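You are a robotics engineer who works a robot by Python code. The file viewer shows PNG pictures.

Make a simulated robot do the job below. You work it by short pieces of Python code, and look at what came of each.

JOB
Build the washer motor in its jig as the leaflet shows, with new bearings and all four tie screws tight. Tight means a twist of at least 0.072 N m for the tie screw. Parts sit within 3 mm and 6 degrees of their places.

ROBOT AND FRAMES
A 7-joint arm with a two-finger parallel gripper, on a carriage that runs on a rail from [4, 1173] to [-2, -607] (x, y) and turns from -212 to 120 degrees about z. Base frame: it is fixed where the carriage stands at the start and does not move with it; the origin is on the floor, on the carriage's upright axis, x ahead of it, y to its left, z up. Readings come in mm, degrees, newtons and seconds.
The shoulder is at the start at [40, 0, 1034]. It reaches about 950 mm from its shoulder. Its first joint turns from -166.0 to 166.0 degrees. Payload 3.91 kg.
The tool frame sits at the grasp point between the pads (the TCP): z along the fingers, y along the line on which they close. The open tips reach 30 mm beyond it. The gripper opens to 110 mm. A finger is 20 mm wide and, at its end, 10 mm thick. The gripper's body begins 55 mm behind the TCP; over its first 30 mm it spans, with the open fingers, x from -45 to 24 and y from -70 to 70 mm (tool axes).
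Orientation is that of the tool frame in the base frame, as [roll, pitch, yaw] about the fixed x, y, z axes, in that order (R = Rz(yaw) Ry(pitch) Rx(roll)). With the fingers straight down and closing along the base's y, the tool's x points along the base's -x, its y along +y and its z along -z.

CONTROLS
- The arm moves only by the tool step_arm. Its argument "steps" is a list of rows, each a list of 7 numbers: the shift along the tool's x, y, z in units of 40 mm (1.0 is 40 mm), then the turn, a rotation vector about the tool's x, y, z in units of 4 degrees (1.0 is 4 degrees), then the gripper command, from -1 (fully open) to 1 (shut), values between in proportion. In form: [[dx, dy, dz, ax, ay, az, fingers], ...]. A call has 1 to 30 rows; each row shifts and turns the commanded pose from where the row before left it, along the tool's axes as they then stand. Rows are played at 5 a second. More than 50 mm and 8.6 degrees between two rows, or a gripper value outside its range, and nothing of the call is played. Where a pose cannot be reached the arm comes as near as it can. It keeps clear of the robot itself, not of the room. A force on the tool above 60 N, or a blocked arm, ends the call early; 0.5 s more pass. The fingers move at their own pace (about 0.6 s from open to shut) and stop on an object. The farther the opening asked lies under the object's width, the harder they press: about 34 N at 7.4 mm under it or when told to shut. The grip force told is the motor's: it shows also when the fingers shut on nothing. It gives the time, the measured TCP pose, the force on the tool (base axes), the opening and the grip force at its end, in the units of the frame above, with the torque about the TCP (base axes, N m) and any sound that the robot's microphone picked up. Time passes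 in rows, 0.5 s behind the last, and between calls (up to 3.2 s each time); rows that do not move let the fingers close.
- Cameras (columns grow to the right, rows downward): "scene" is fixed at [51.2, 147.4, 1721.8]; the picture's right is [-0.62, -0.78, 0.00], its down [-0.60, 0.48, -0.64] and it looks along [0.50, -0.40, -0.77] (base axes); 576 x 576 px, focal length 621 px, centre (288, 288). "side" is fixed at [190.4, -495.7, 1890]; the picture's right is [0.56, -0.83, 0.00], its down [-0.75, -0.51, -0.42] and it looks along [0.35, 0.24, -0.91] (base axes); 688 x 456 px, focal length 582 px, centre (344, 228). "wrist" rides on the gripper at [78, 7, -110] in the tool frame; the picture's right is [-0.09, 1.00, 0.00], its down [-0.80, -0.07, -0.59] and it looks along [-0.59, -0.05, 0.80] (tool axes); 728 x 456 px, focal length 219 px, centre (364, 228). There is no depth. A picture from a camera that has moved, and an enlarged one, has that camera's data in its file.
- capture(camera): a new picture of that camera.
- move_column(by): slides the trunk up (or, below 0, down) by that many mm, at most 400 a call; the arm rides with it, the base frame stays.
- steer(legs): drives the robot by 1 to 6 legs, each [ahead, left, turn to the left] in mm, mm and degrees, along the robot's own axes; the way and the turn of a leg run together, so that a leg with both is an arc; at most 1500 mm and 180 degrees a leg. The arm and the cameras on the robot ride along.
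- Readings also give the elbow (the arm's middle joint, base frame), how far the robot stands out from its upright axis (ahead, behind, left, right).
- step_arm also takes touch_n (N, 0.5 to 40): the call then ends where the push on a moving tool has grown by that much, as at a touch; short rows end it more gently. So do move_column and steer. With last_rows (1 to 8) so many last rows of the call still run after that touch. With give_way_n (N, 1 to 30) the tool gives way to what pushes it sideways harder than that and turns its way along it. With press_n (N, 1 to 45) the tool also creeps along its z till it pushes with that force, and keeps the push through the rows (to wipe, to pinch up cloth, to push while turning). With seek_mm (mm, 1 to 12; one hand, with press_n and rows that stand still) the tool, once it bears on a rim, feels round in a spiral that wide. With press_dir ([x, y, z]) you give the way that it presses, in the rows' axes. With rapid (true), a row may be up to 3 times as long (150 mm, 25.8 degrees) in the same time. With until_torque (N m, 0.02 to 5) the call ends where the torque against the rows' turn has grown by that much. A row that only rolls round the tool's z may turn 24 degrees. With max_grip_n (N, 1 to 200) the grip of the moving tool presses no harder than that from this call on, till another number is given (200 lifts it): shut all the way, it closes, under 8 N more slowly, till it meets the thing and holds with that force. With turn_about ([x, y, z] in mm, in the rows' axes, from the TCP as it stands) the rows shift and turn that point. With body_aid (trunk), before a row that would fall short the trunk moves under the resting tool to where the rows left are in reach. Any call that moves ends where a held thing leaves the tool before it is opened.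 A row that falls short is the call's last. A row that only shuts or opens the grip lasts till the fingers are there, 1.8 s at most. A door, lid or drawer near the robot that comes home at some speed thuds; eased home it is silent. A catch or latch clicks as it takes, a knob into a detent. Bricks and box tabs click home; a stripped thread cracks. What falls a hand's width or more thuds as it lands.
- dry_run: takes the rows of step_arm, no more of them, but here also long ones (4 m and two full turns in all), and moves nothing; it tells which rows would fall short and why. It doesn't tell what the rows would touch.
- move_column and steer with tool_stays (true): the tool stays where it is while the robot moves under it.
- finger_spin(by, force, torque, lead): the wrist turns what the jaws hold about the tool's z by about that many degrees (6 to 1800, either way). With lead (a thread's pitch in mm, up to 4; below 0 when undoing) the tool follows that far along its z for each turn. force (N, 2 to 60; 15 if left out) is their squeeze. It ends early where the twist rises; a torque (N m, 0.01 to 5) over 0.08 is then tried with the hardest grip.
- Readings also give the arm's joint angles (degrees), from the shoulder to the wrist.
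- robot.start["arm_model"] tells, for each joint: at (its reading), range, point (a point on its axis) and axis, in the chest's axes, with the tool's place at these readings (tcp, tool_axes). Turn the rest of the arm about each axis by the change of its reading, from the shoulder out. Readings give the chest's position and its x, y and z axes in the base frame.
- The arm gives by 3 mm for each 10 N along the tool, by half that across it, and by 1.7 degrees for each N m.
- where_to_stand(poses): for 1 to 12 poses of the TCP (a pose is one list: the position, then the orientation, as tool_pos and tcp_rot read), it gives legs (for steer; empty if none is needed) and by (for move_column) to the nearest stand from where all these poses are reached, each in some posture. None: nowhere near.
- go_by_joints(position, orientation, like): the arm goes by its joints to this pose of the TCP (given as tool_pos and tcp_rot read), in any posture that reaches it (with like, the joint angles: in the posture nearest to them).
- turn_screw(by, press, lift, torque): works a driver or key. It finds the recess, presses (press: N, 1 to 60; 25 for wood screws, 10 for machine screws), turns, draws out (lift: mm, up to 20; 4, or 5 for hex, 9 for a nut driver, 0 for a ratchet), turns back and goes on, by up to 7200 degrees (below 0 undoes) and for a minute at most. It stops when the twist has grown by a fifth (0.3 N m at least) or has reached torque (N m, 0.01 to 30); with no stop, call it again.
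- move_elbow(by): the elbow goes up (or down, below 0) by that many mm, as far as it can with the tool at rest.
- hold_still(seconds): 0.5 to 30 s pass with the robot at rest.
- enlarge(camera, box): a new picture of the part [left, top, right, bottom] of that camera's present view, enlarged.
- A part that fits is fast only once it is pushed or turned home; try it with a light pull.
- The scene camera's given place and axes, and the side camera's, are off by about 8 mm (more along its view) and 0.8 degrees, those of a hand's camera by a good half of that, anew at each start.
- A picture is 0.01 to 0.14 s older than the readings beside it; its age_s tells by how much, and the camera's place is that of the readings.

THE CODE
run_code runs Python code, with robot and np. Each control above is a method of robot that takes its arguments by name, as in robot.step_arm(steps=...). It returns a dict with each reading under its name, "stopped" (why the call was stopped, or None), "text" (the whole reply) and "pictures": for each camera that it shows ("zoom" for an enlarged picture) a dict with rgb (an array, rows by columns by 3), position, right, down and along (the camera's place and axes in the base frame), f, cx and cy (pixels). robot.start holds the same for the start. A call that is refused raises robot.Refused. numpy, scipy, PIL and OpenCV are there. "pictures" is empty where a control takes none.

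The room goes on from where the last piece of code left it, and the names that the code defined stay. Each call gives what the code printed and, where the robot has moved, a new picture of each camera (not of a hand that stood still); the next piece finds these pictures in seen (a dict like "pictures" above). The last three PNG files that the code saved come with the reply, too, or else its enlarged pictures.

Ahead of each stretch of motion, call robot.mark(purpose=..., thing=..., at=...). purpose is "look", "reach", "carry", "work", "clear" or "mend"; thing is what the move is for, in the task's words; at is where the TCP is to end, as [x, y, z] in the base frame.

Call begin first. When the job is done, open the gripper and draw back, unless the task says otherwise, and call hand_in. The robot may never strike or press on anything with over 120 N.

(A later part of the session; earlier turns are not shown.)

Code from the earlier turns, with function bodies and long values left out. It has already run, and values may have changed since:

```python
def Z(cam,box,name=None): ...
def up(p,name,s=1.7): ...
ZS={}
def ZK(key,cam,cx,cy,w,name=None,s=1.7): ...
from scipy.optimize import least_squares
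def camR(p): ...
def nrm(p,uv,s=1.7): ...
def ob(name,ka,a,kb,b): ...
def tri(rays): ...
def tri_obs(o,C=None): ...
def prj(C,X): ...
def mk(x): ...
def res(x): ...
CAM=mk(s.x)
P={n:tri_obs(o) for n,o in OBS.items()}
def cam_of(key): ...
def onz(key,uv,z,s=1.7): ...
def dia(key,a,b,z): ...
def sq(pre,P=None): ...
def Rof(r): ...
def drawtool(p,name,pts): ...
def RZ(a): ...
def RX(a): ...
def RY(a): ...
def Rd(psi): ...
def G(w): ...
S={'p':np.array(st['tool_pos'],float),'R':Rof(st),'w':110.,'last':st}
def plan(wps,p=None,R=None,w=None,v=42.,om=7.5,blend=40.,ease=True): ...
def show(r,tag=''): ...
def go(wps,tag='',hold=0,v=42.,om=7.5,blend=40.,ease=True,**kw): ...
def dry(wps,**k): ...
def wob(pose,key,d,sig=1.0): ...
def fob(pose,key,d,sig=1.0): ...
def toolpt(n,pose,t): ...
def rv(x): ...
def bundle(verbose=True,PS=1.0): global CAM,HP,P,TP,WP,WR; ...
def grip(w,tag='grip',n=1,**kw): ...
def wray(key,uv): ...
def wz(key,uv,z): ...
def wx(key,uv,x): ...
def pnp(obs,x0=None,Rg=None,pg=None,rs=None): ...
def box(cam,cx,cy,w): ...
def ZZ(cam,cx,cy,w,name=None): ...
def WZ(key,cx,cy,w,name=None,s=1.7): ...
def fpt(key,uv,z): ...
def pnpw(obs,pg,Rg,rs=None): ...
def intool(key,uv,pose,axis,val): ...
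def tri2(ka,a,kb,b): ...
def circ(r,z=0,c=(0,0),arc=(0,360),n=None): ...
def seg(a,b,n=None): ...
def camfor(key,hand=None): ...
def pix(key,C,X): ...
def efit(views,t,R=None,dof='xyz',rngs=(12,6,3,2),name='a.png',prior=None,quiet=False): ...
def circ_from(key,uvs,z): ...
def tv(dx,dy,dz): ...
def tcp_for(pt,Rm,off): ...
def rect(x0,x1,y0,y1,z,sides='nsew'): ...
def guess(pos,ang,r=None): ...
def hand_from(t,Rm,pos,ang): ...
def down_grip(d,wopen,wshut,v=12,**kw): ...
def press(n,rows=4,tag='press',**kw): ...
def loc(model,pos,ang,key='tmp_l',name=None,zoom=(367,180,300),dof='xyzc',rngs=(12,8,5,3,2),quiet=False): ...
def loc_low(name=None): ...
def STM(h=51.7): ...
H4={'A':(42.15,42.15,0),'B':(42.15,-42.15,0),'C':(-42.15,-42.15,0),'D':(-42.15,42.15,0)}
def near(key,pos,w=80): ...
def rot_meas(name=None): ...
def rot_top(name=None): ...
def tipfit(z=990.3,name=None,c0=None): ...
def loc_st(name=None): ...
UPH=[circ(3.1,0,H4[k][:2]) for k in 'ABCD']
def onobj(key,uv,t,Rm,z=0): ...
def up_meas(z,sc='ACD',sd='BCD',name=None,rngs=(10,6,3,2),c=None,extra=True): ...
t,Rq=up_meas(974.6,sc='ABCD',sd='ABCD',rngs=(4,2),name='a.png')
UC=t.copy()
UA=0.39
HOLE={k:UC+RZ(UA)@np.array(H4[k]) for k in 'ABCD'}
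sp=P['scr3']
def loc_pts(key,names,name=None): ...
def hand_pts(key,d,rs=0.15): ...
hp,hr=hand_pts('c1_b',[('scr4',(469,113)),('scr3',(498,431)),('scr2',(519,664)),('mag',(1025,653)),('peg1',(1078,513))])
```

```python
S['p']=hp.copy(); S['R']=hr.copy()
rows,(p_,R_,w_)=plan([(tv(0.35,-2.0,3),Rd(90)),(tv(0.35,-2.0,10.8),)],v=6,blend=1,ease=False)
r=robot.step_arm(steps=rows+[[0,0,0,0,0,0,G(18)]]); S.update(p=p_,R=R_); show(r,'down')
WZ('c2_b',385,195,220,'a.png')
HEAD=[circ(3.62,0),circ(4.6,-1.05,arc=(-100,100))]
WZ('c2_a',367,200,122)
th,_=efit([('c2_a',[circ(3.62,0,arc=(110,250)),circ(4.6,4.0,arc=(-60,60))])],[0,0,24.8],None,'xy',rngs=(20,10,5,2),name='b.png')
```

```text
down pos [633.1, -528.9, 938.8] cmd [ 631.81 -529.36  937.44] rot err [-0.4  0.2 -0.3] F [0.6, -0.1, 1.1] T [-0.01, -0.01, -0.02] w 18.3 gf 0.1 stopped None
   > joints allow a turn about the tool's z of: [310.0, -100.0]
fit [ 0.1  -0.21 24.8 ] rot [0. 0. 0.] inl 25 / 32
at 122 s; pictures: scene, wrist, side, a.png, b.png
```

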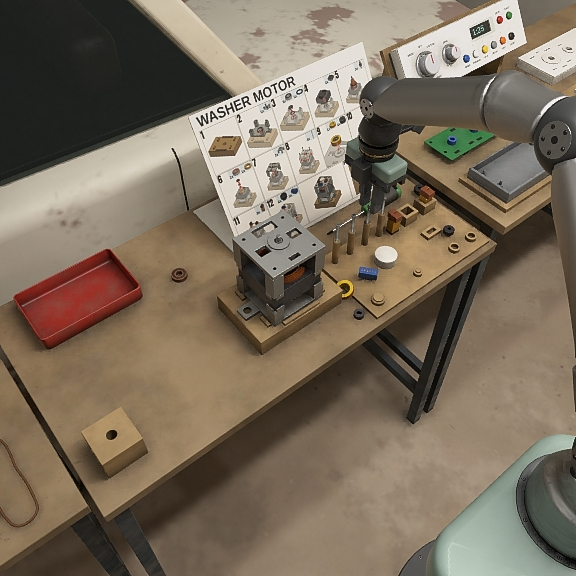

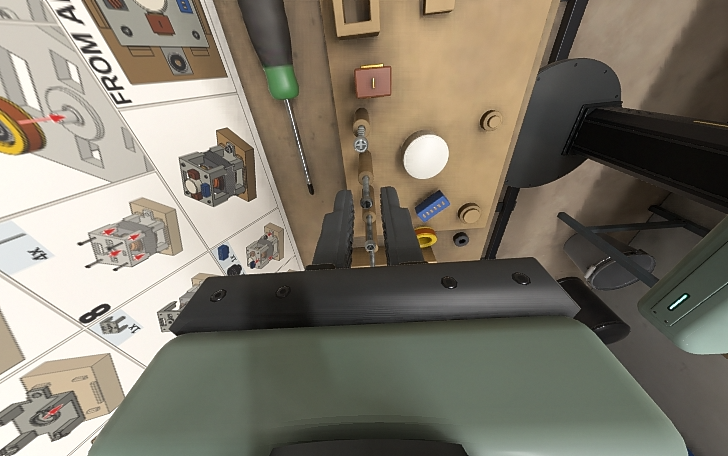

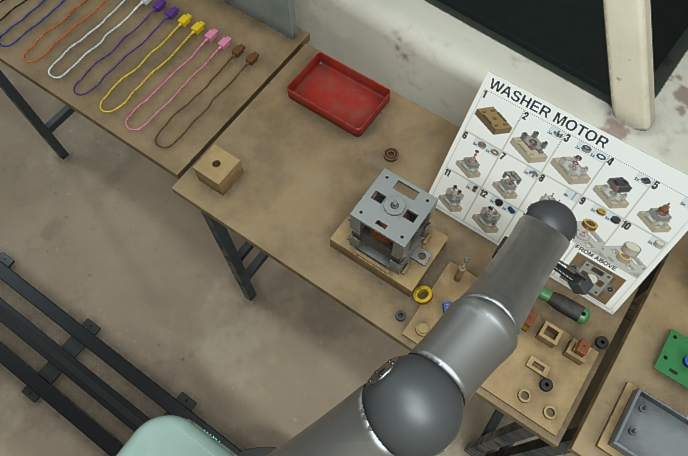

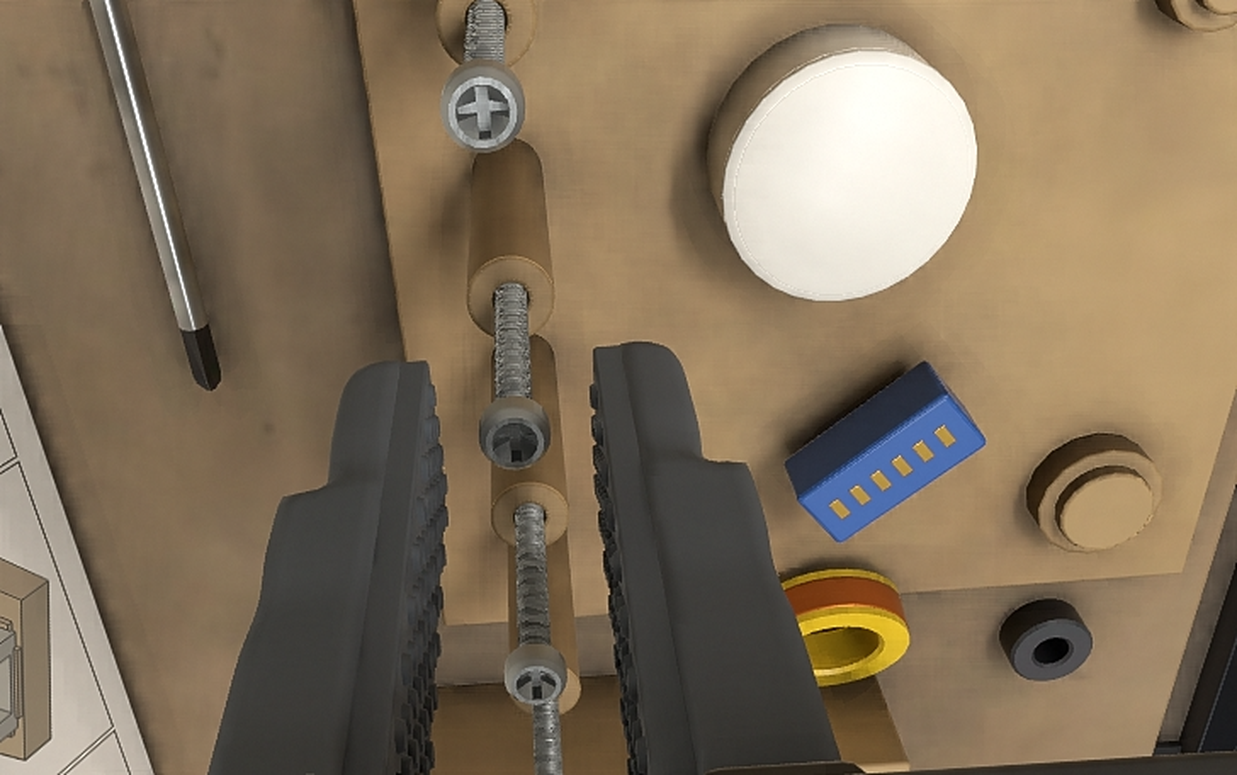

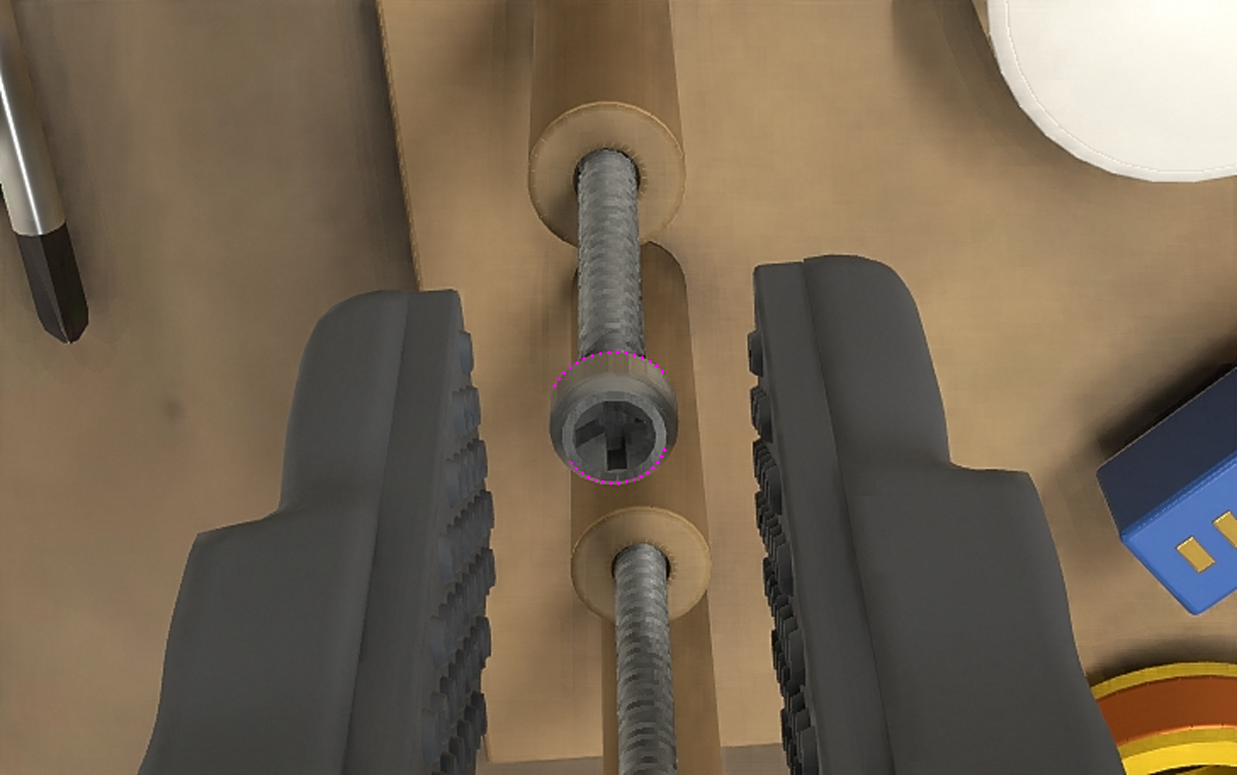

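```python
r=grip(0)
S['R']=Rof(r)
S['p']=P['scr3']-S['R']@np.array([0.1,0,24.8])
h=HOLE['C']
robot.mark(purpose='carry',thing='tie screw 1',at=[h[0],h[1],1012])
p0=S['p'].copy()
r=go([(p0+[0,0,85],),([p0[0],p0[1],1140],Rd(90)),([h[0],h[1],1142],),([h[0],h[1],1120],)],'to hole',v=34,blend=30,hold=2)
WZ('c3_a',364,170,130,'a.png')
WZ('c3_b',340,185,260,'b.png')
ZK('sc_c3','scene',300,225,110,'c.png')
```

```text
grip pos [633.1, -528.9, 938.8] cmd [ 631.81 -529.36  937.44] rot err [-0.4  0.2 -0.3] F [0.7, 0.2, 0.6] T [0.04, 0.02, 0.01] w 8.0 gf 34.0 stopped None
   > mean force: [0.14, -0.01, 0.05]
   > joints allow a turn about the tool's z of: [310.0, -100.0]
to hole pos [578.0, -340.0, 1119.9] cmd [ 576.66 -340.95 1120.  ] rot err [-0.   0.1  0.1] F [0.2, -0.1, -0.3] T [0.02, 0.0, -0.02] w 8.0 gf 34.1 stopped None
   > mean force: [-0.12, 0.04, -0.1]
   > joints allow a turn about the tool's z of: [270.0, -130.0]
at 126 s; pictures: scene, wrist, side, a.png, b.png, c.png
```

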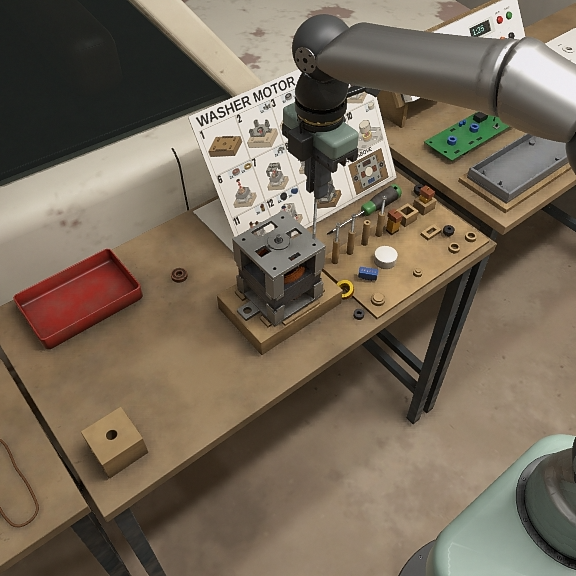

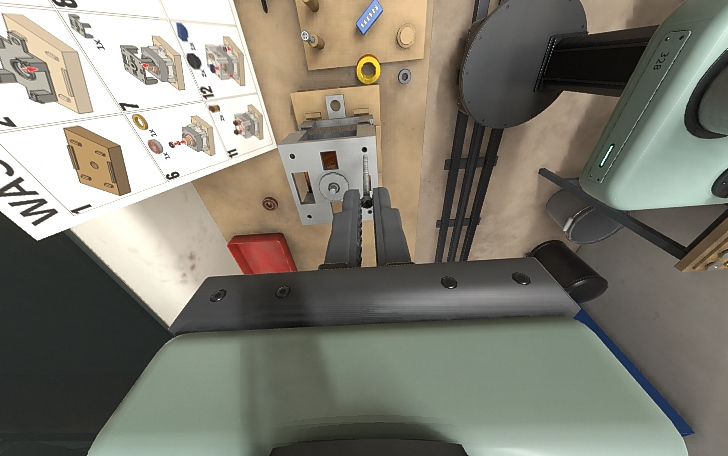

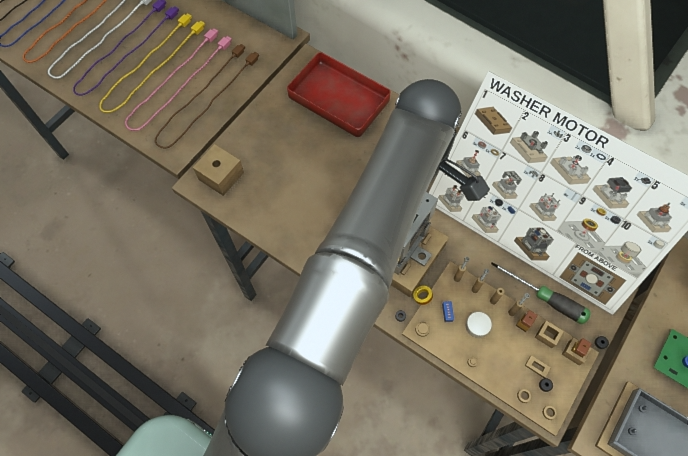

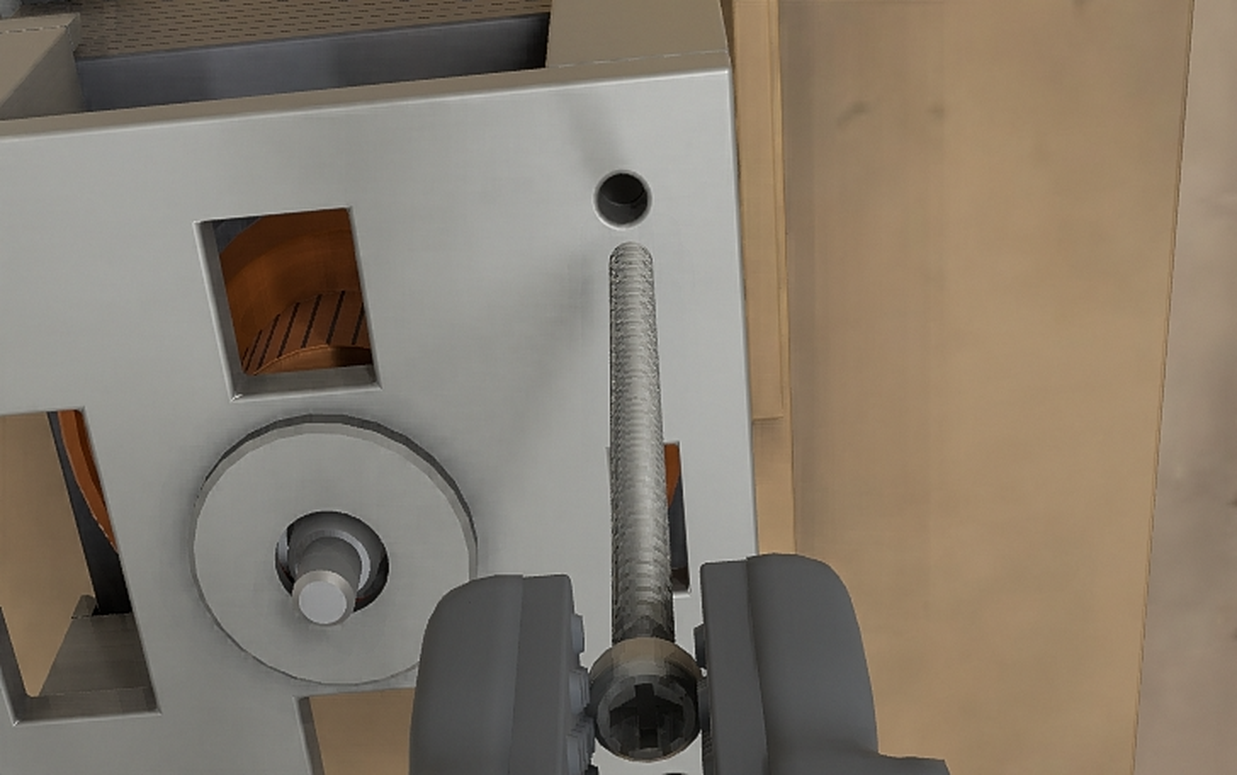

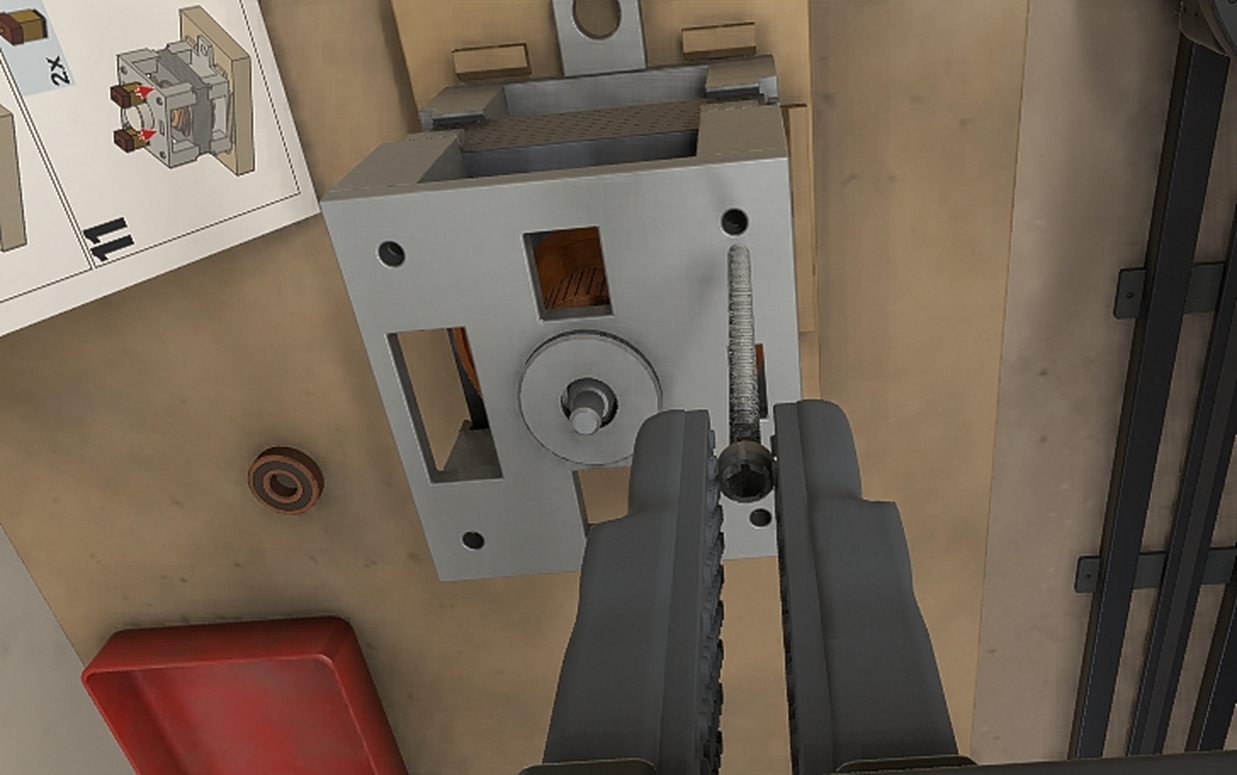

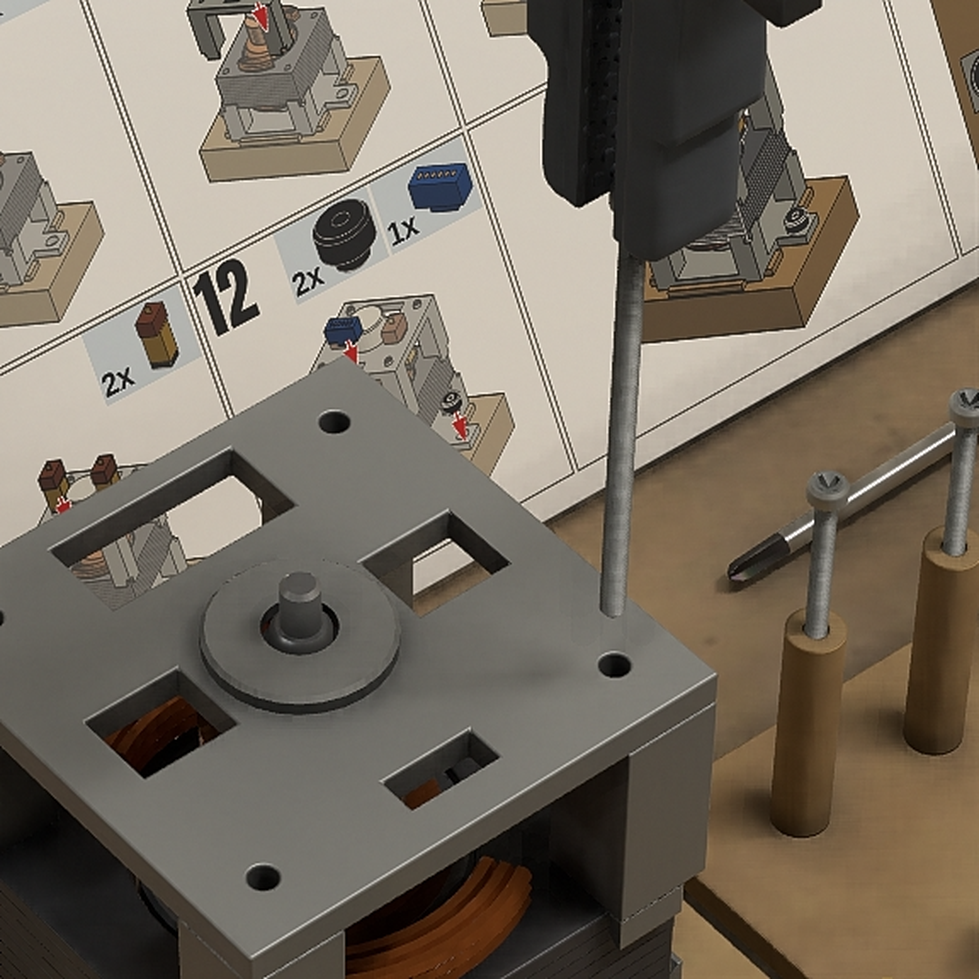

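```python
UPV=UPH+[seg((55.8,-55.8,0),(55.8,55.8,0)),seg((-55.8,-55.8,0),(-55.8,0,0)),seg((0,55.8,0),(55.8,55.8,0)),seg((29,-22.2,0),(29,22.2,0)),seg((29,-22.3,0),(49,-22.3,0)),seg((-9.2,-44.2,0),(9.2,-44.2,0))]
def loc_up(name=None,model=None,w=260):
    t0,_=guess(UC,UA); u=pix0(t0)
    return loc(model or UPV,UC,UA,zoom=(u[0],u[1],w),name=name,rngs=(12,8,4,2))
def pix0(X):
    v=WR@(np.array(X)-WP); return v[:2]/v[2]*218.9+[364,228]
def tri_ws(kw,uw,ks,us,hand):
    C=camfor(kw,hand); D=CAM[cam_of(ks)]
    r1=(C[0],C[1].T@np.r_[nrm(ZS[kw],uw),1]); r2=(D[0],D[1].T@np.r_[nrm(ZS[ks],us),1])
    X=tri([r1,r2]); d=r1[1]/np.linalg.norm(r1[1]); return X,np.linalg.norm(np.cross(X-r1[0],d))
hp,hr=loc_up('a.png')
X,e=tri_ws('c3_a',(631,262),'sc_c3',(612,609),(hp,hr)); print('tip',X,e,'hole',HOLE['C'],'tool',hr.T@(X-hp))
print('hole check',tri_ws('c3_a',(622,199),'sc_c3',(614,665),(hp,hr)))
print('head',wz('c3_a',(646,717),24.8))
```

```text
fit [-40.98 -43.04 146.27] rot [ 0.    0.   -0.05] inl 235 / 240
hand [ 575.47 -339.79 1120.93] read [578.0, -340.0, 1119.9]
tip [ 575.98 -338.97  991.75] 0.07685059372385541 hole [ 576.66 -340.95  974.75] tool [ -0.59  -0.47 129.19]
hole check (array([ 576.83, -340.93,  974.69]), np.float64(0.12025663098860541))
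head [ 0.42  0.03 24.8 ]
at 126 s; pictures: a.png
```

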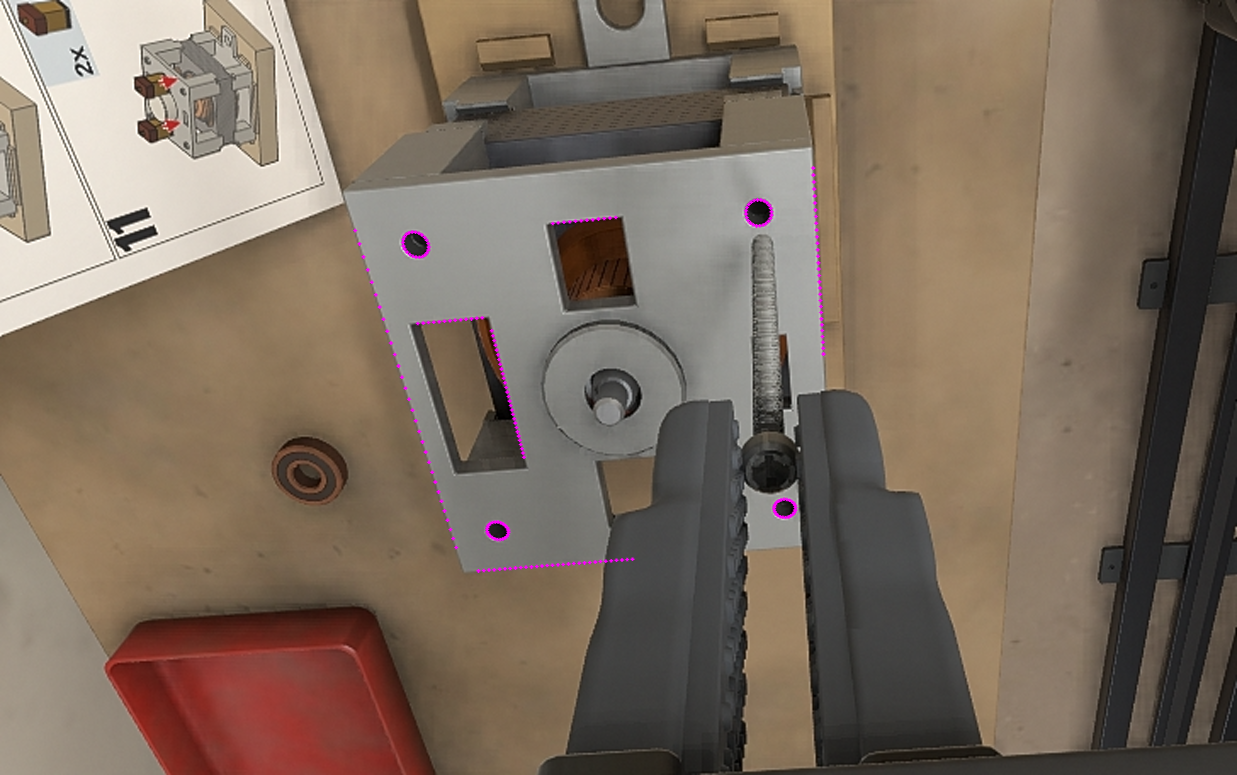

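```python
TS=hr.T@(X-hp); S['p']=hp.copy()
d=HOLE['C']+[0,0,3]-X
r=go([(hp+d*[0.95,0.95,1],)],'align',v=8,ease=False,hold=2)
hp,hr=loc_up()
X=hp+hr@TS; print('tip',X,X-HOLE['C'])
WZ('c4_a',364,170,122,'a.png')
```

```text
align pos [576.5, -343.9, 1108.5] cmd [ 576.11 -341.66 1106.94] rot err [-0.   0.1  0.1] F [-0.2, 0.2, -0.2] T [-0.02, 0.02, -0.01] w 8.0 gf 34.2 stopped None
   > mean force: [-0.09, -0.35, -0.45]
   > joints allow a turn about the tool's z of: [270.0, -130.0]
fit [-44.35 -42.51 133.37] rot [ 0.    0.   -0.05] inl 227 / 240
hand [ 576.01 -343.12 1108.03] read [576.5, -343.9, 1108.5]
tip [ 576.52 -342.31  978.85] [-0.14 -1.36  4.09]
at 127 s; pictures: scene, wrist, side, a.png
```

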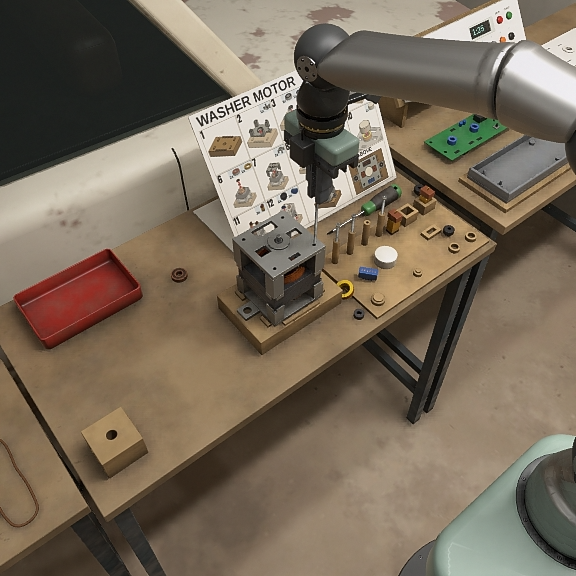

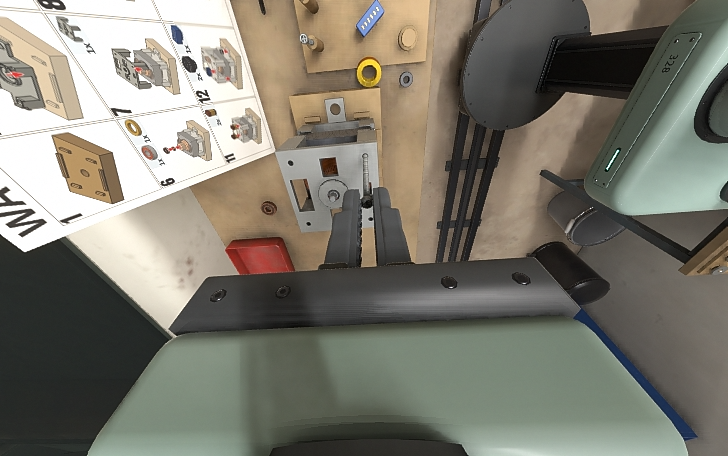

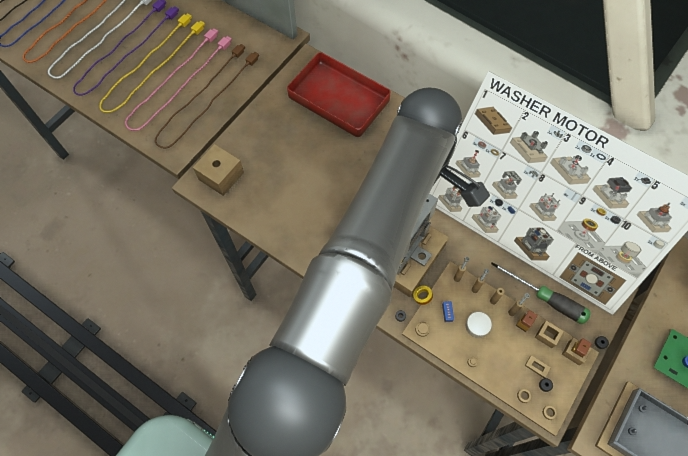

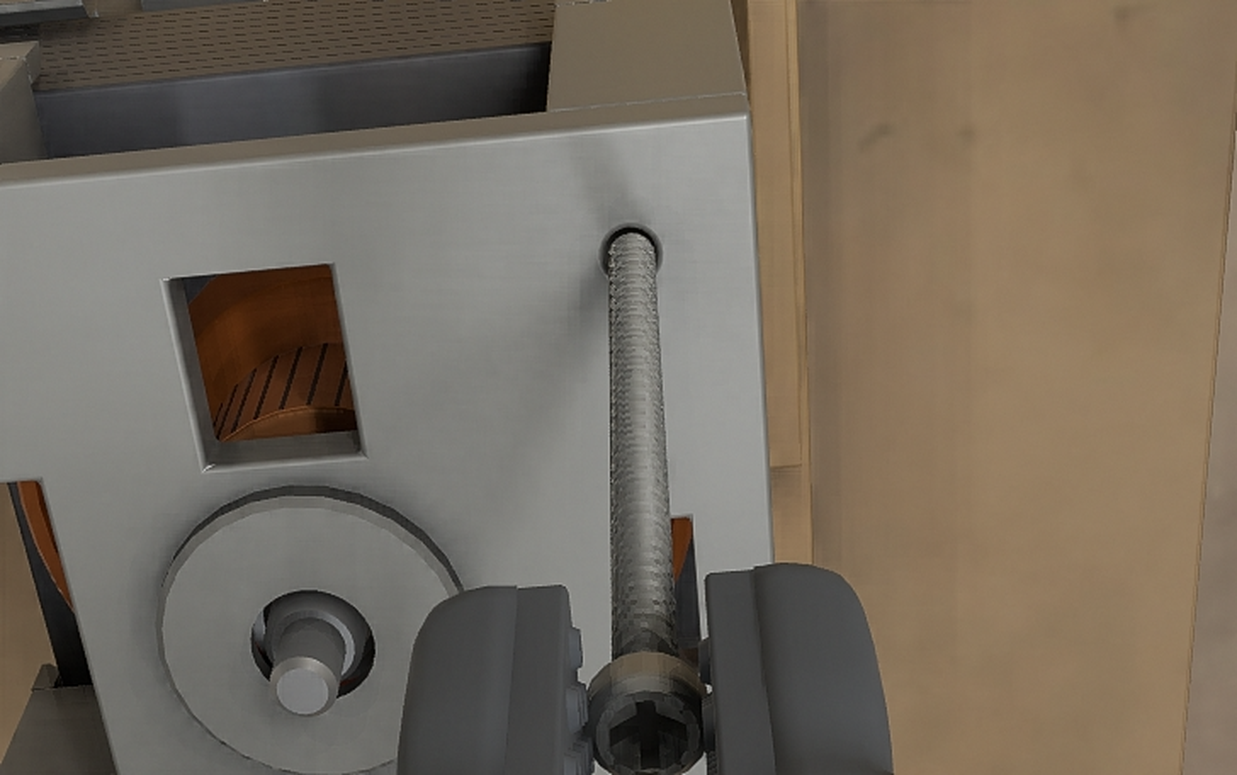

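```python
S['p']=hp.copy()
r=go([(hp+[0.1,1.2,-1.5],),(hp+[0.1,1.2,-12],)],'enter',v=2.5,blend=0.3,ease=False,touch_n=2)
hp,hr=loc_up()
X=hp+hr@TS; print('tip',X,X-HOLE['C'])
WZ('c4_a',364,170,122,'a.png')
```

```text
enter pos [579.2, -341.7, 1094.3] cmd [ 576.11 -341.92 1096.03] rot err [-0.   0.1  0.1] F [0.0, 0.2, -0.7] T [-0.06, -0.01, 0.02] w 8.0 gf 34.4 stopped None
   > joints allow a turn about the tool's z of: [270.0, -130.0]
fit [-42.63 -41.29 121.45] rot [ 0.    0.   -0.05] inl 225 / 240
hand [ 577.22 -341.38 1096.12] read [579.2, -341.7, 1094.3]
tip [ 577.74 -340.57  966.93] [ 1.08  0.38 -7.82]
at 128 s; pictures: scene, wrist, side, a.png
```

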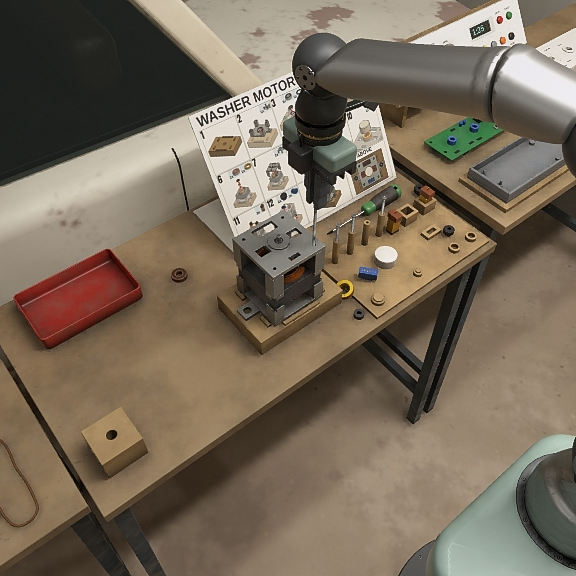

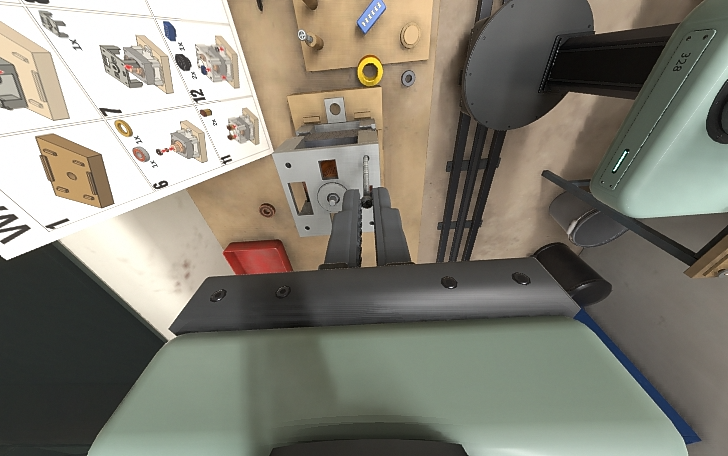

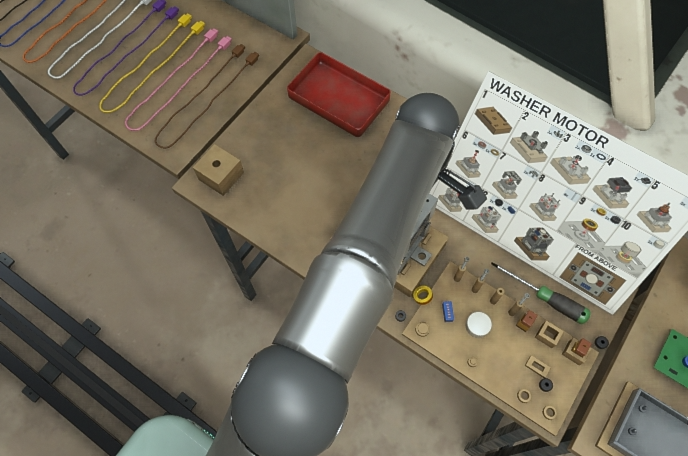

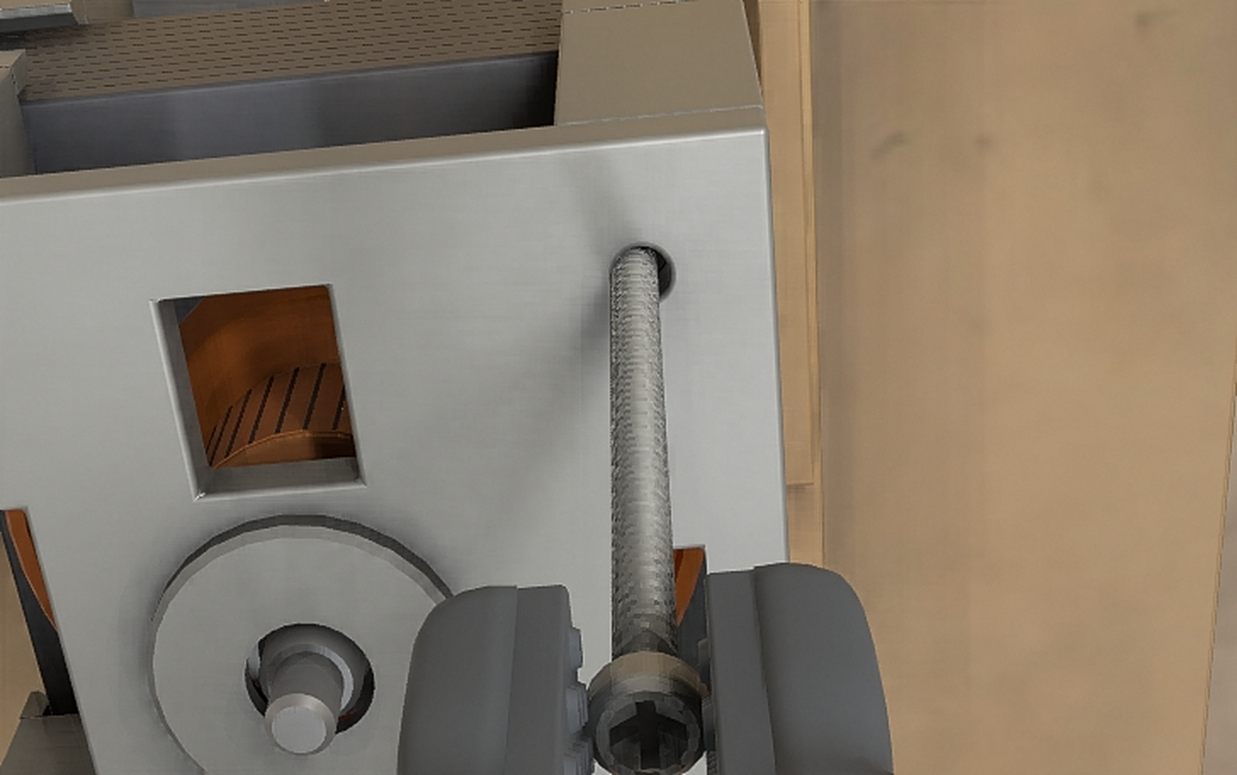

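```python
S['p']=hp.copy(); h=HOLE['C']
r=go([([h[0]-0.3,h[1]-0.1,hp[2]-15],),([h[0]-0.1,h[1]+0.2,1000],)],'feed',v=5,blend=1,ease=False,touch_n=3)
UPN=[circ(3.1,0,H4[k][:2]) for k in 'B']+[seg((55.8,-55.8,0),(55.8,20,0)),seg((-55.8,-55.8,0),(55.8,-55.8,0)),seg((29,-22.2,0),(29,22.2,0)),seg((29,-22.3,0),(49,-22.3,0)),seg((-9.2,-44.2,0),(9.2,-44.2,0)),circ(7.4,3.7,arc=(170,370))]
hp,hr=loc_up('b.png',model=UPN,w=400)
print('head above plate',hp[2]-29-UC[2],hp-h)
WZ('c5_a',367,200,122,'a.png')
```

```text
feed pos [577.2, -340.8, 1006.7] cmd [ 577.2 -340.8 1006.7] rot err [-0.   0.1  0.1] F [0.2, 0.9, 0.3] T [-0.03, -0.02, 0.03] w 8.0 gf 33.6 stopped stopped in row 20: the force on the tool changed by as much as was asked; the commanded pose now lies on the row's line, as far along as the tool got
   > joints allow a turn about the tool's z of: [300.0, -130.0]
   > stopped in row 20: the force on the tool changed by as much as was asked; the commanded pose now lies on the row's line, as far along as the tool got
fit [-41.84 -42.36  32.02] rot [ 0.    0.   -0.17] inl 159 / 170
hand [ 576.1  -340.35 1006.69] read [577.2, -340.8, 1006.7]
head above plate 2.9349407067819584 [-0.56  0.6  31.93]
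at 132 s; pictures: scene, wrist, side, b.png, a.png
```

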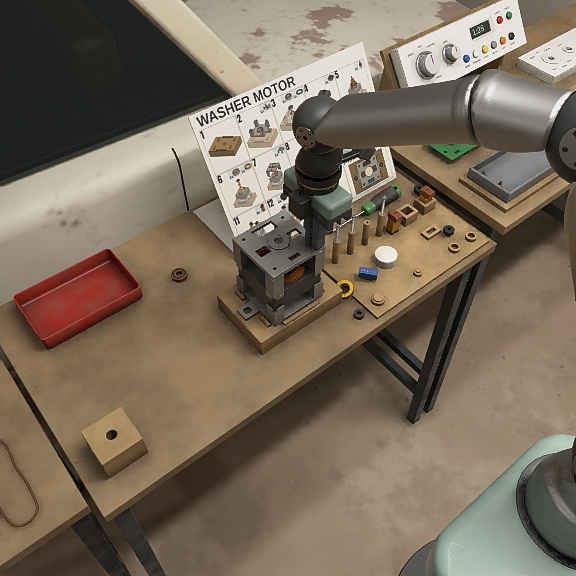

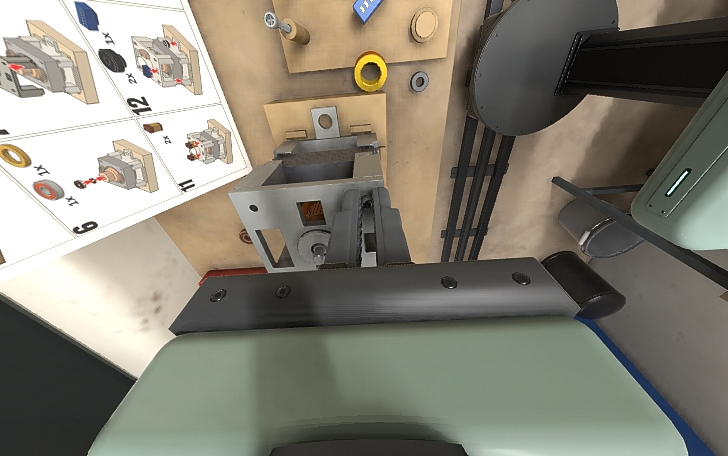

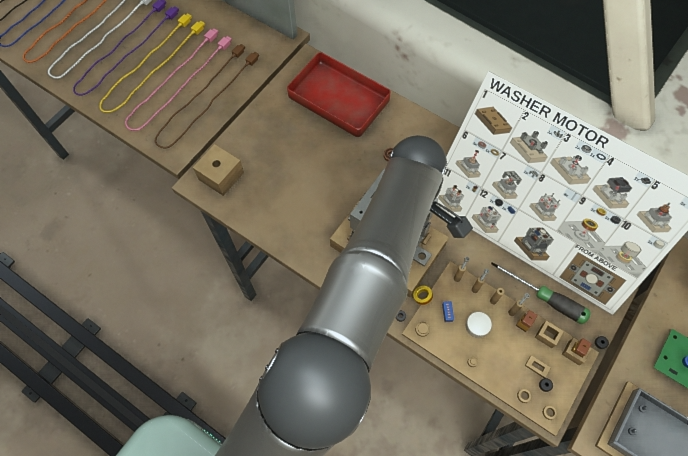

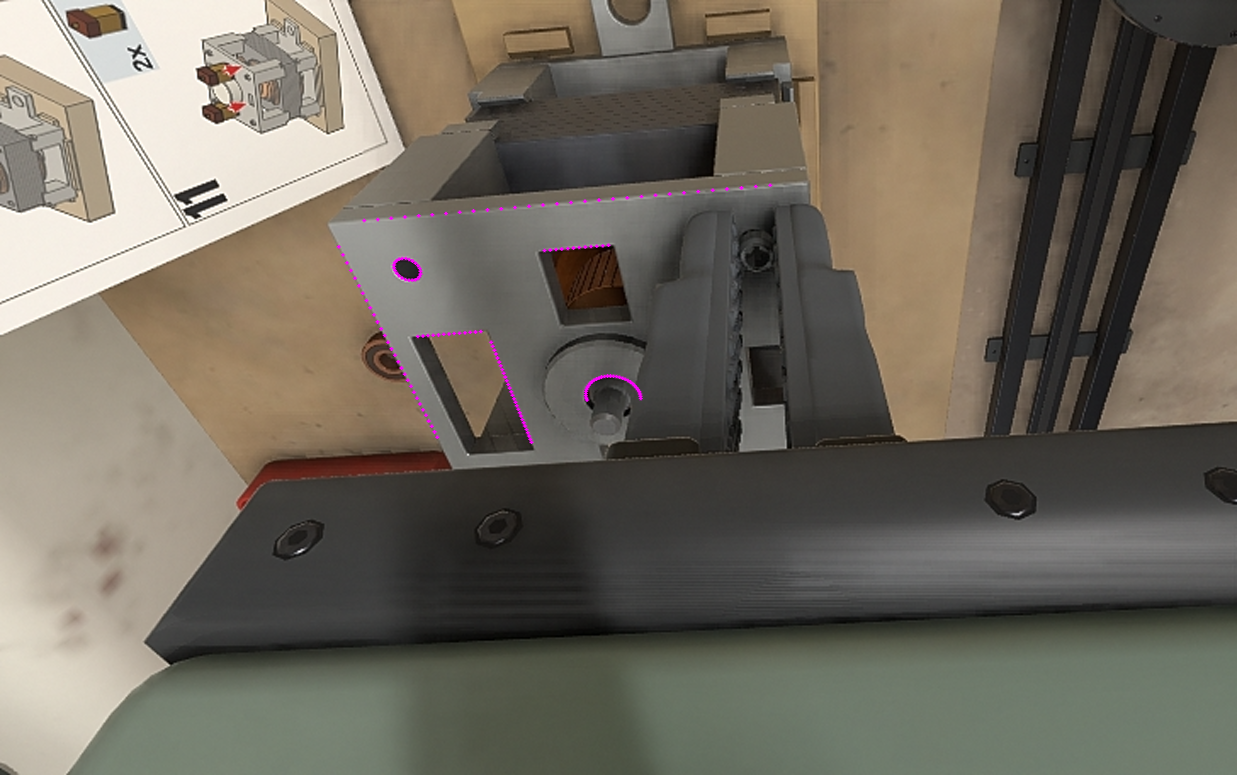

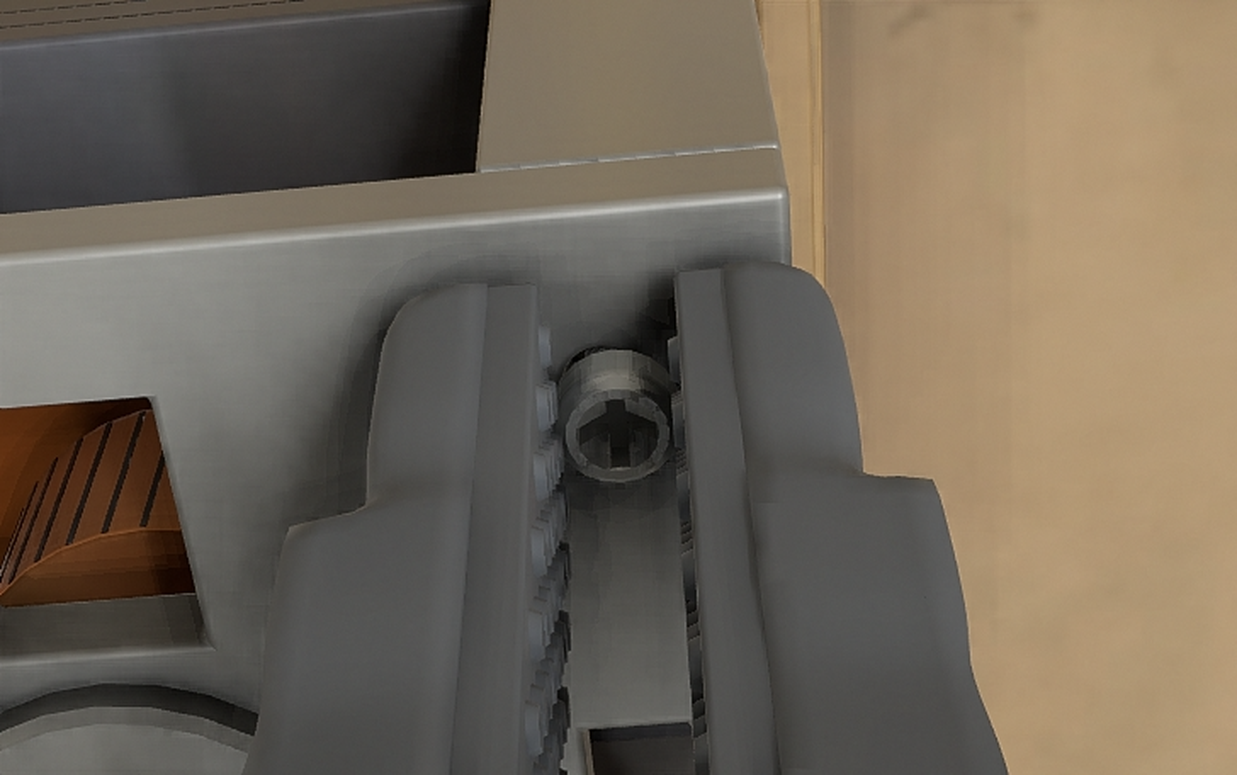

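```python
robot.mark(purpose='work',thing='tie screw 1',at=[h[0],h[1],1005.3])
r=robot.finger_spin(by=540,force=15,lead=0.8)
print(r['text'])
S['last']=r
```

```text
time: 158.5
tool_pos: [576.5, -340.1, 1006.6]
tcp_rot: [-179.9, -0.6, 89.6]
wrist_force: [0.8, -0.3, 0.2]
mean force: [-0.17, 0.13, 0.11]
ft_torque: [0.0, 0.03, 0.0]
grip_width: 16.0
grasp_force: 0.1
joint angles: [-17.2, 28.4, -20.7, 92.2, 11.6, 61.5, 84.0]
elbow: [245.2, -311.3, 1350.1]
trunk travel left (down, up): [-478.0, 112.0]
robot x, y, heading: [-1.7, -365.3, 0.1]
stands out: [635.0, 209.0, 1749.0, 453.0]
chest position: [-1.5, -364.5, 1033.0]
chest axes: [[1.0, 0.0049, 0.0], [-0.0049, 1.0, 0.0], [0.0, 0.0, 1.0]]
fingers rolled: 540.0
strokes: 4
at 159 s; pictures: scene, wrist, side
```

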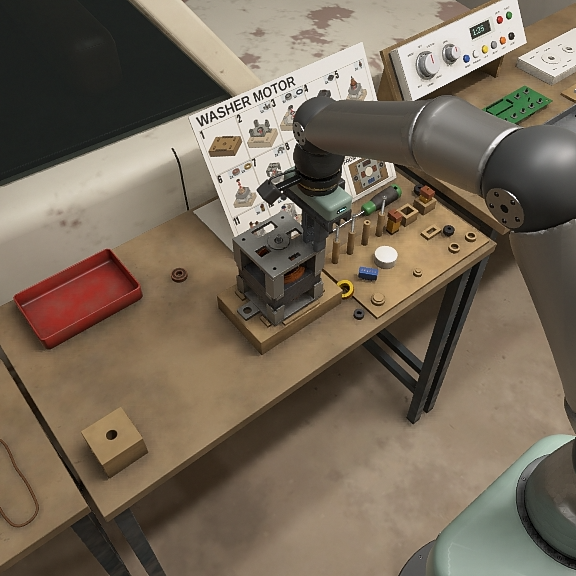

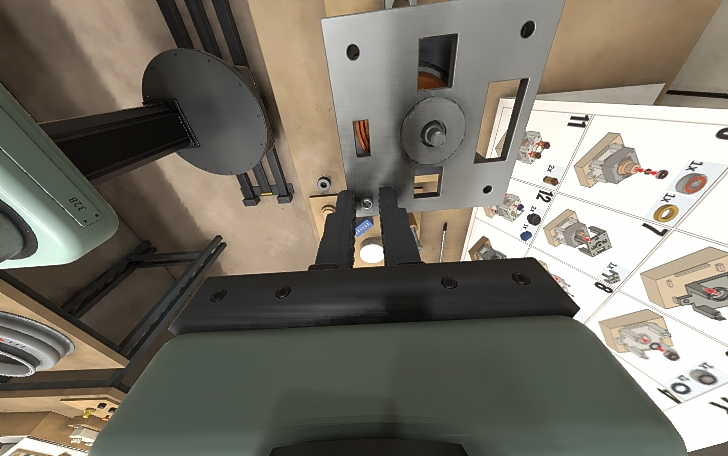

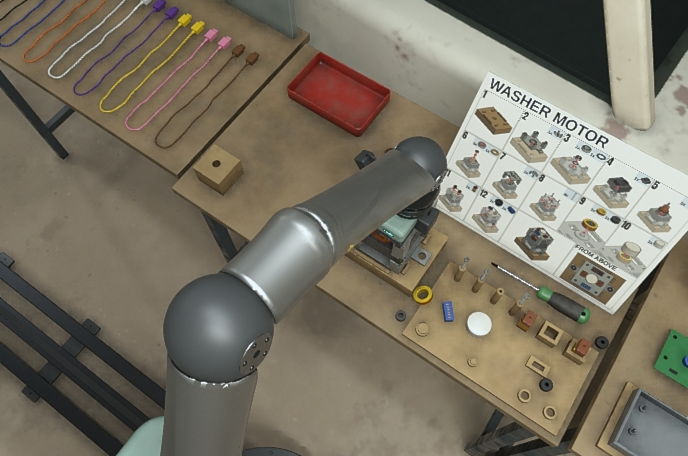

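```python
r=S['last']; print({k:v for k,v in r.items() if k not in('pictures',)})
print(S.keys(), S['p'], S['w'])
import inspect
WZ('w_s1b',367,200,120,'w_s1b.png')
```

```text
{'stopped': None, 'text': 'time: 158.5\ntool_pos: [576.5, -340.1, 1006.6]\ntcp_rot: [-179.9, -0.6, 89.6]\nwrist_force: [0.8, -0.3, 0.2]\nmean force: [-0.17, 0.13, 0.11]\nft_torque: [0.0, 0.03, 0.0]\ngrip_width: 16.0\ngrasp_force: 0.1\njoint angles: [-17.2, 28.4, -20.7, 92.2, 11.6, 61.5, 84.0]\nelbow: [245.2, -311.3, 1350.1]\ntrunk travel left (down, up): [-478.0, 112.0]\nrobot x, y, heading: [-1.7, -365.3, 0.1]\nstands out: [635.0, 209.0, 1749.0, 453.0]\nchest position: [-1.5, -364.5, 1033.0]\nchest axes: [[1.0, 0.0049, 0.0], [-0.0049, 1.0, 0.0], [0.0, 0.0, 1.0]]\nfingers rolled: 540.0\nstrokes: 4', 'time': 158.5, 'tool_pos': [576.5, -340.1, 1006.6], 'tcp_rot': [-179.9, -0.6, 89.6], 'wrist_force': [0.8, -0.3, 0.2], 'mean force': [-0.17, 0.13, 0.11], 'ft_torque': [0.0, 0.03, 0.0], 'grip_width': 16.0, 'grasp_force': 0.1, 'joint angles': [-17.2, 28.4, -20.7, 92.2, 11.6, 61.5, 84.0], 'elbow': [245.2, -311.3, 1350.1], 'trunk travel left (down, up)': [-478.0, 112.0], 'robot x, y, heading': [-1.7, -365.3, 0.1], 'stands out': [635.0, 209.0, 1749.0, 453.0], 'chest position': [-1.5, -364.5, 1033.0], 'chest axes': [[1.0, 0.0049, 0.0], [-0.0049, 1.0, 0.0], [0.0, 0.0, 1.0]], 'fingers rolled': 540.0, 'strokes': 4}
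dict_keys(['p', 'R', 'w', 'last']) [ 577.2 -340.8 1006.7] 0
at 159 s; pictures: w_s1b.png
```

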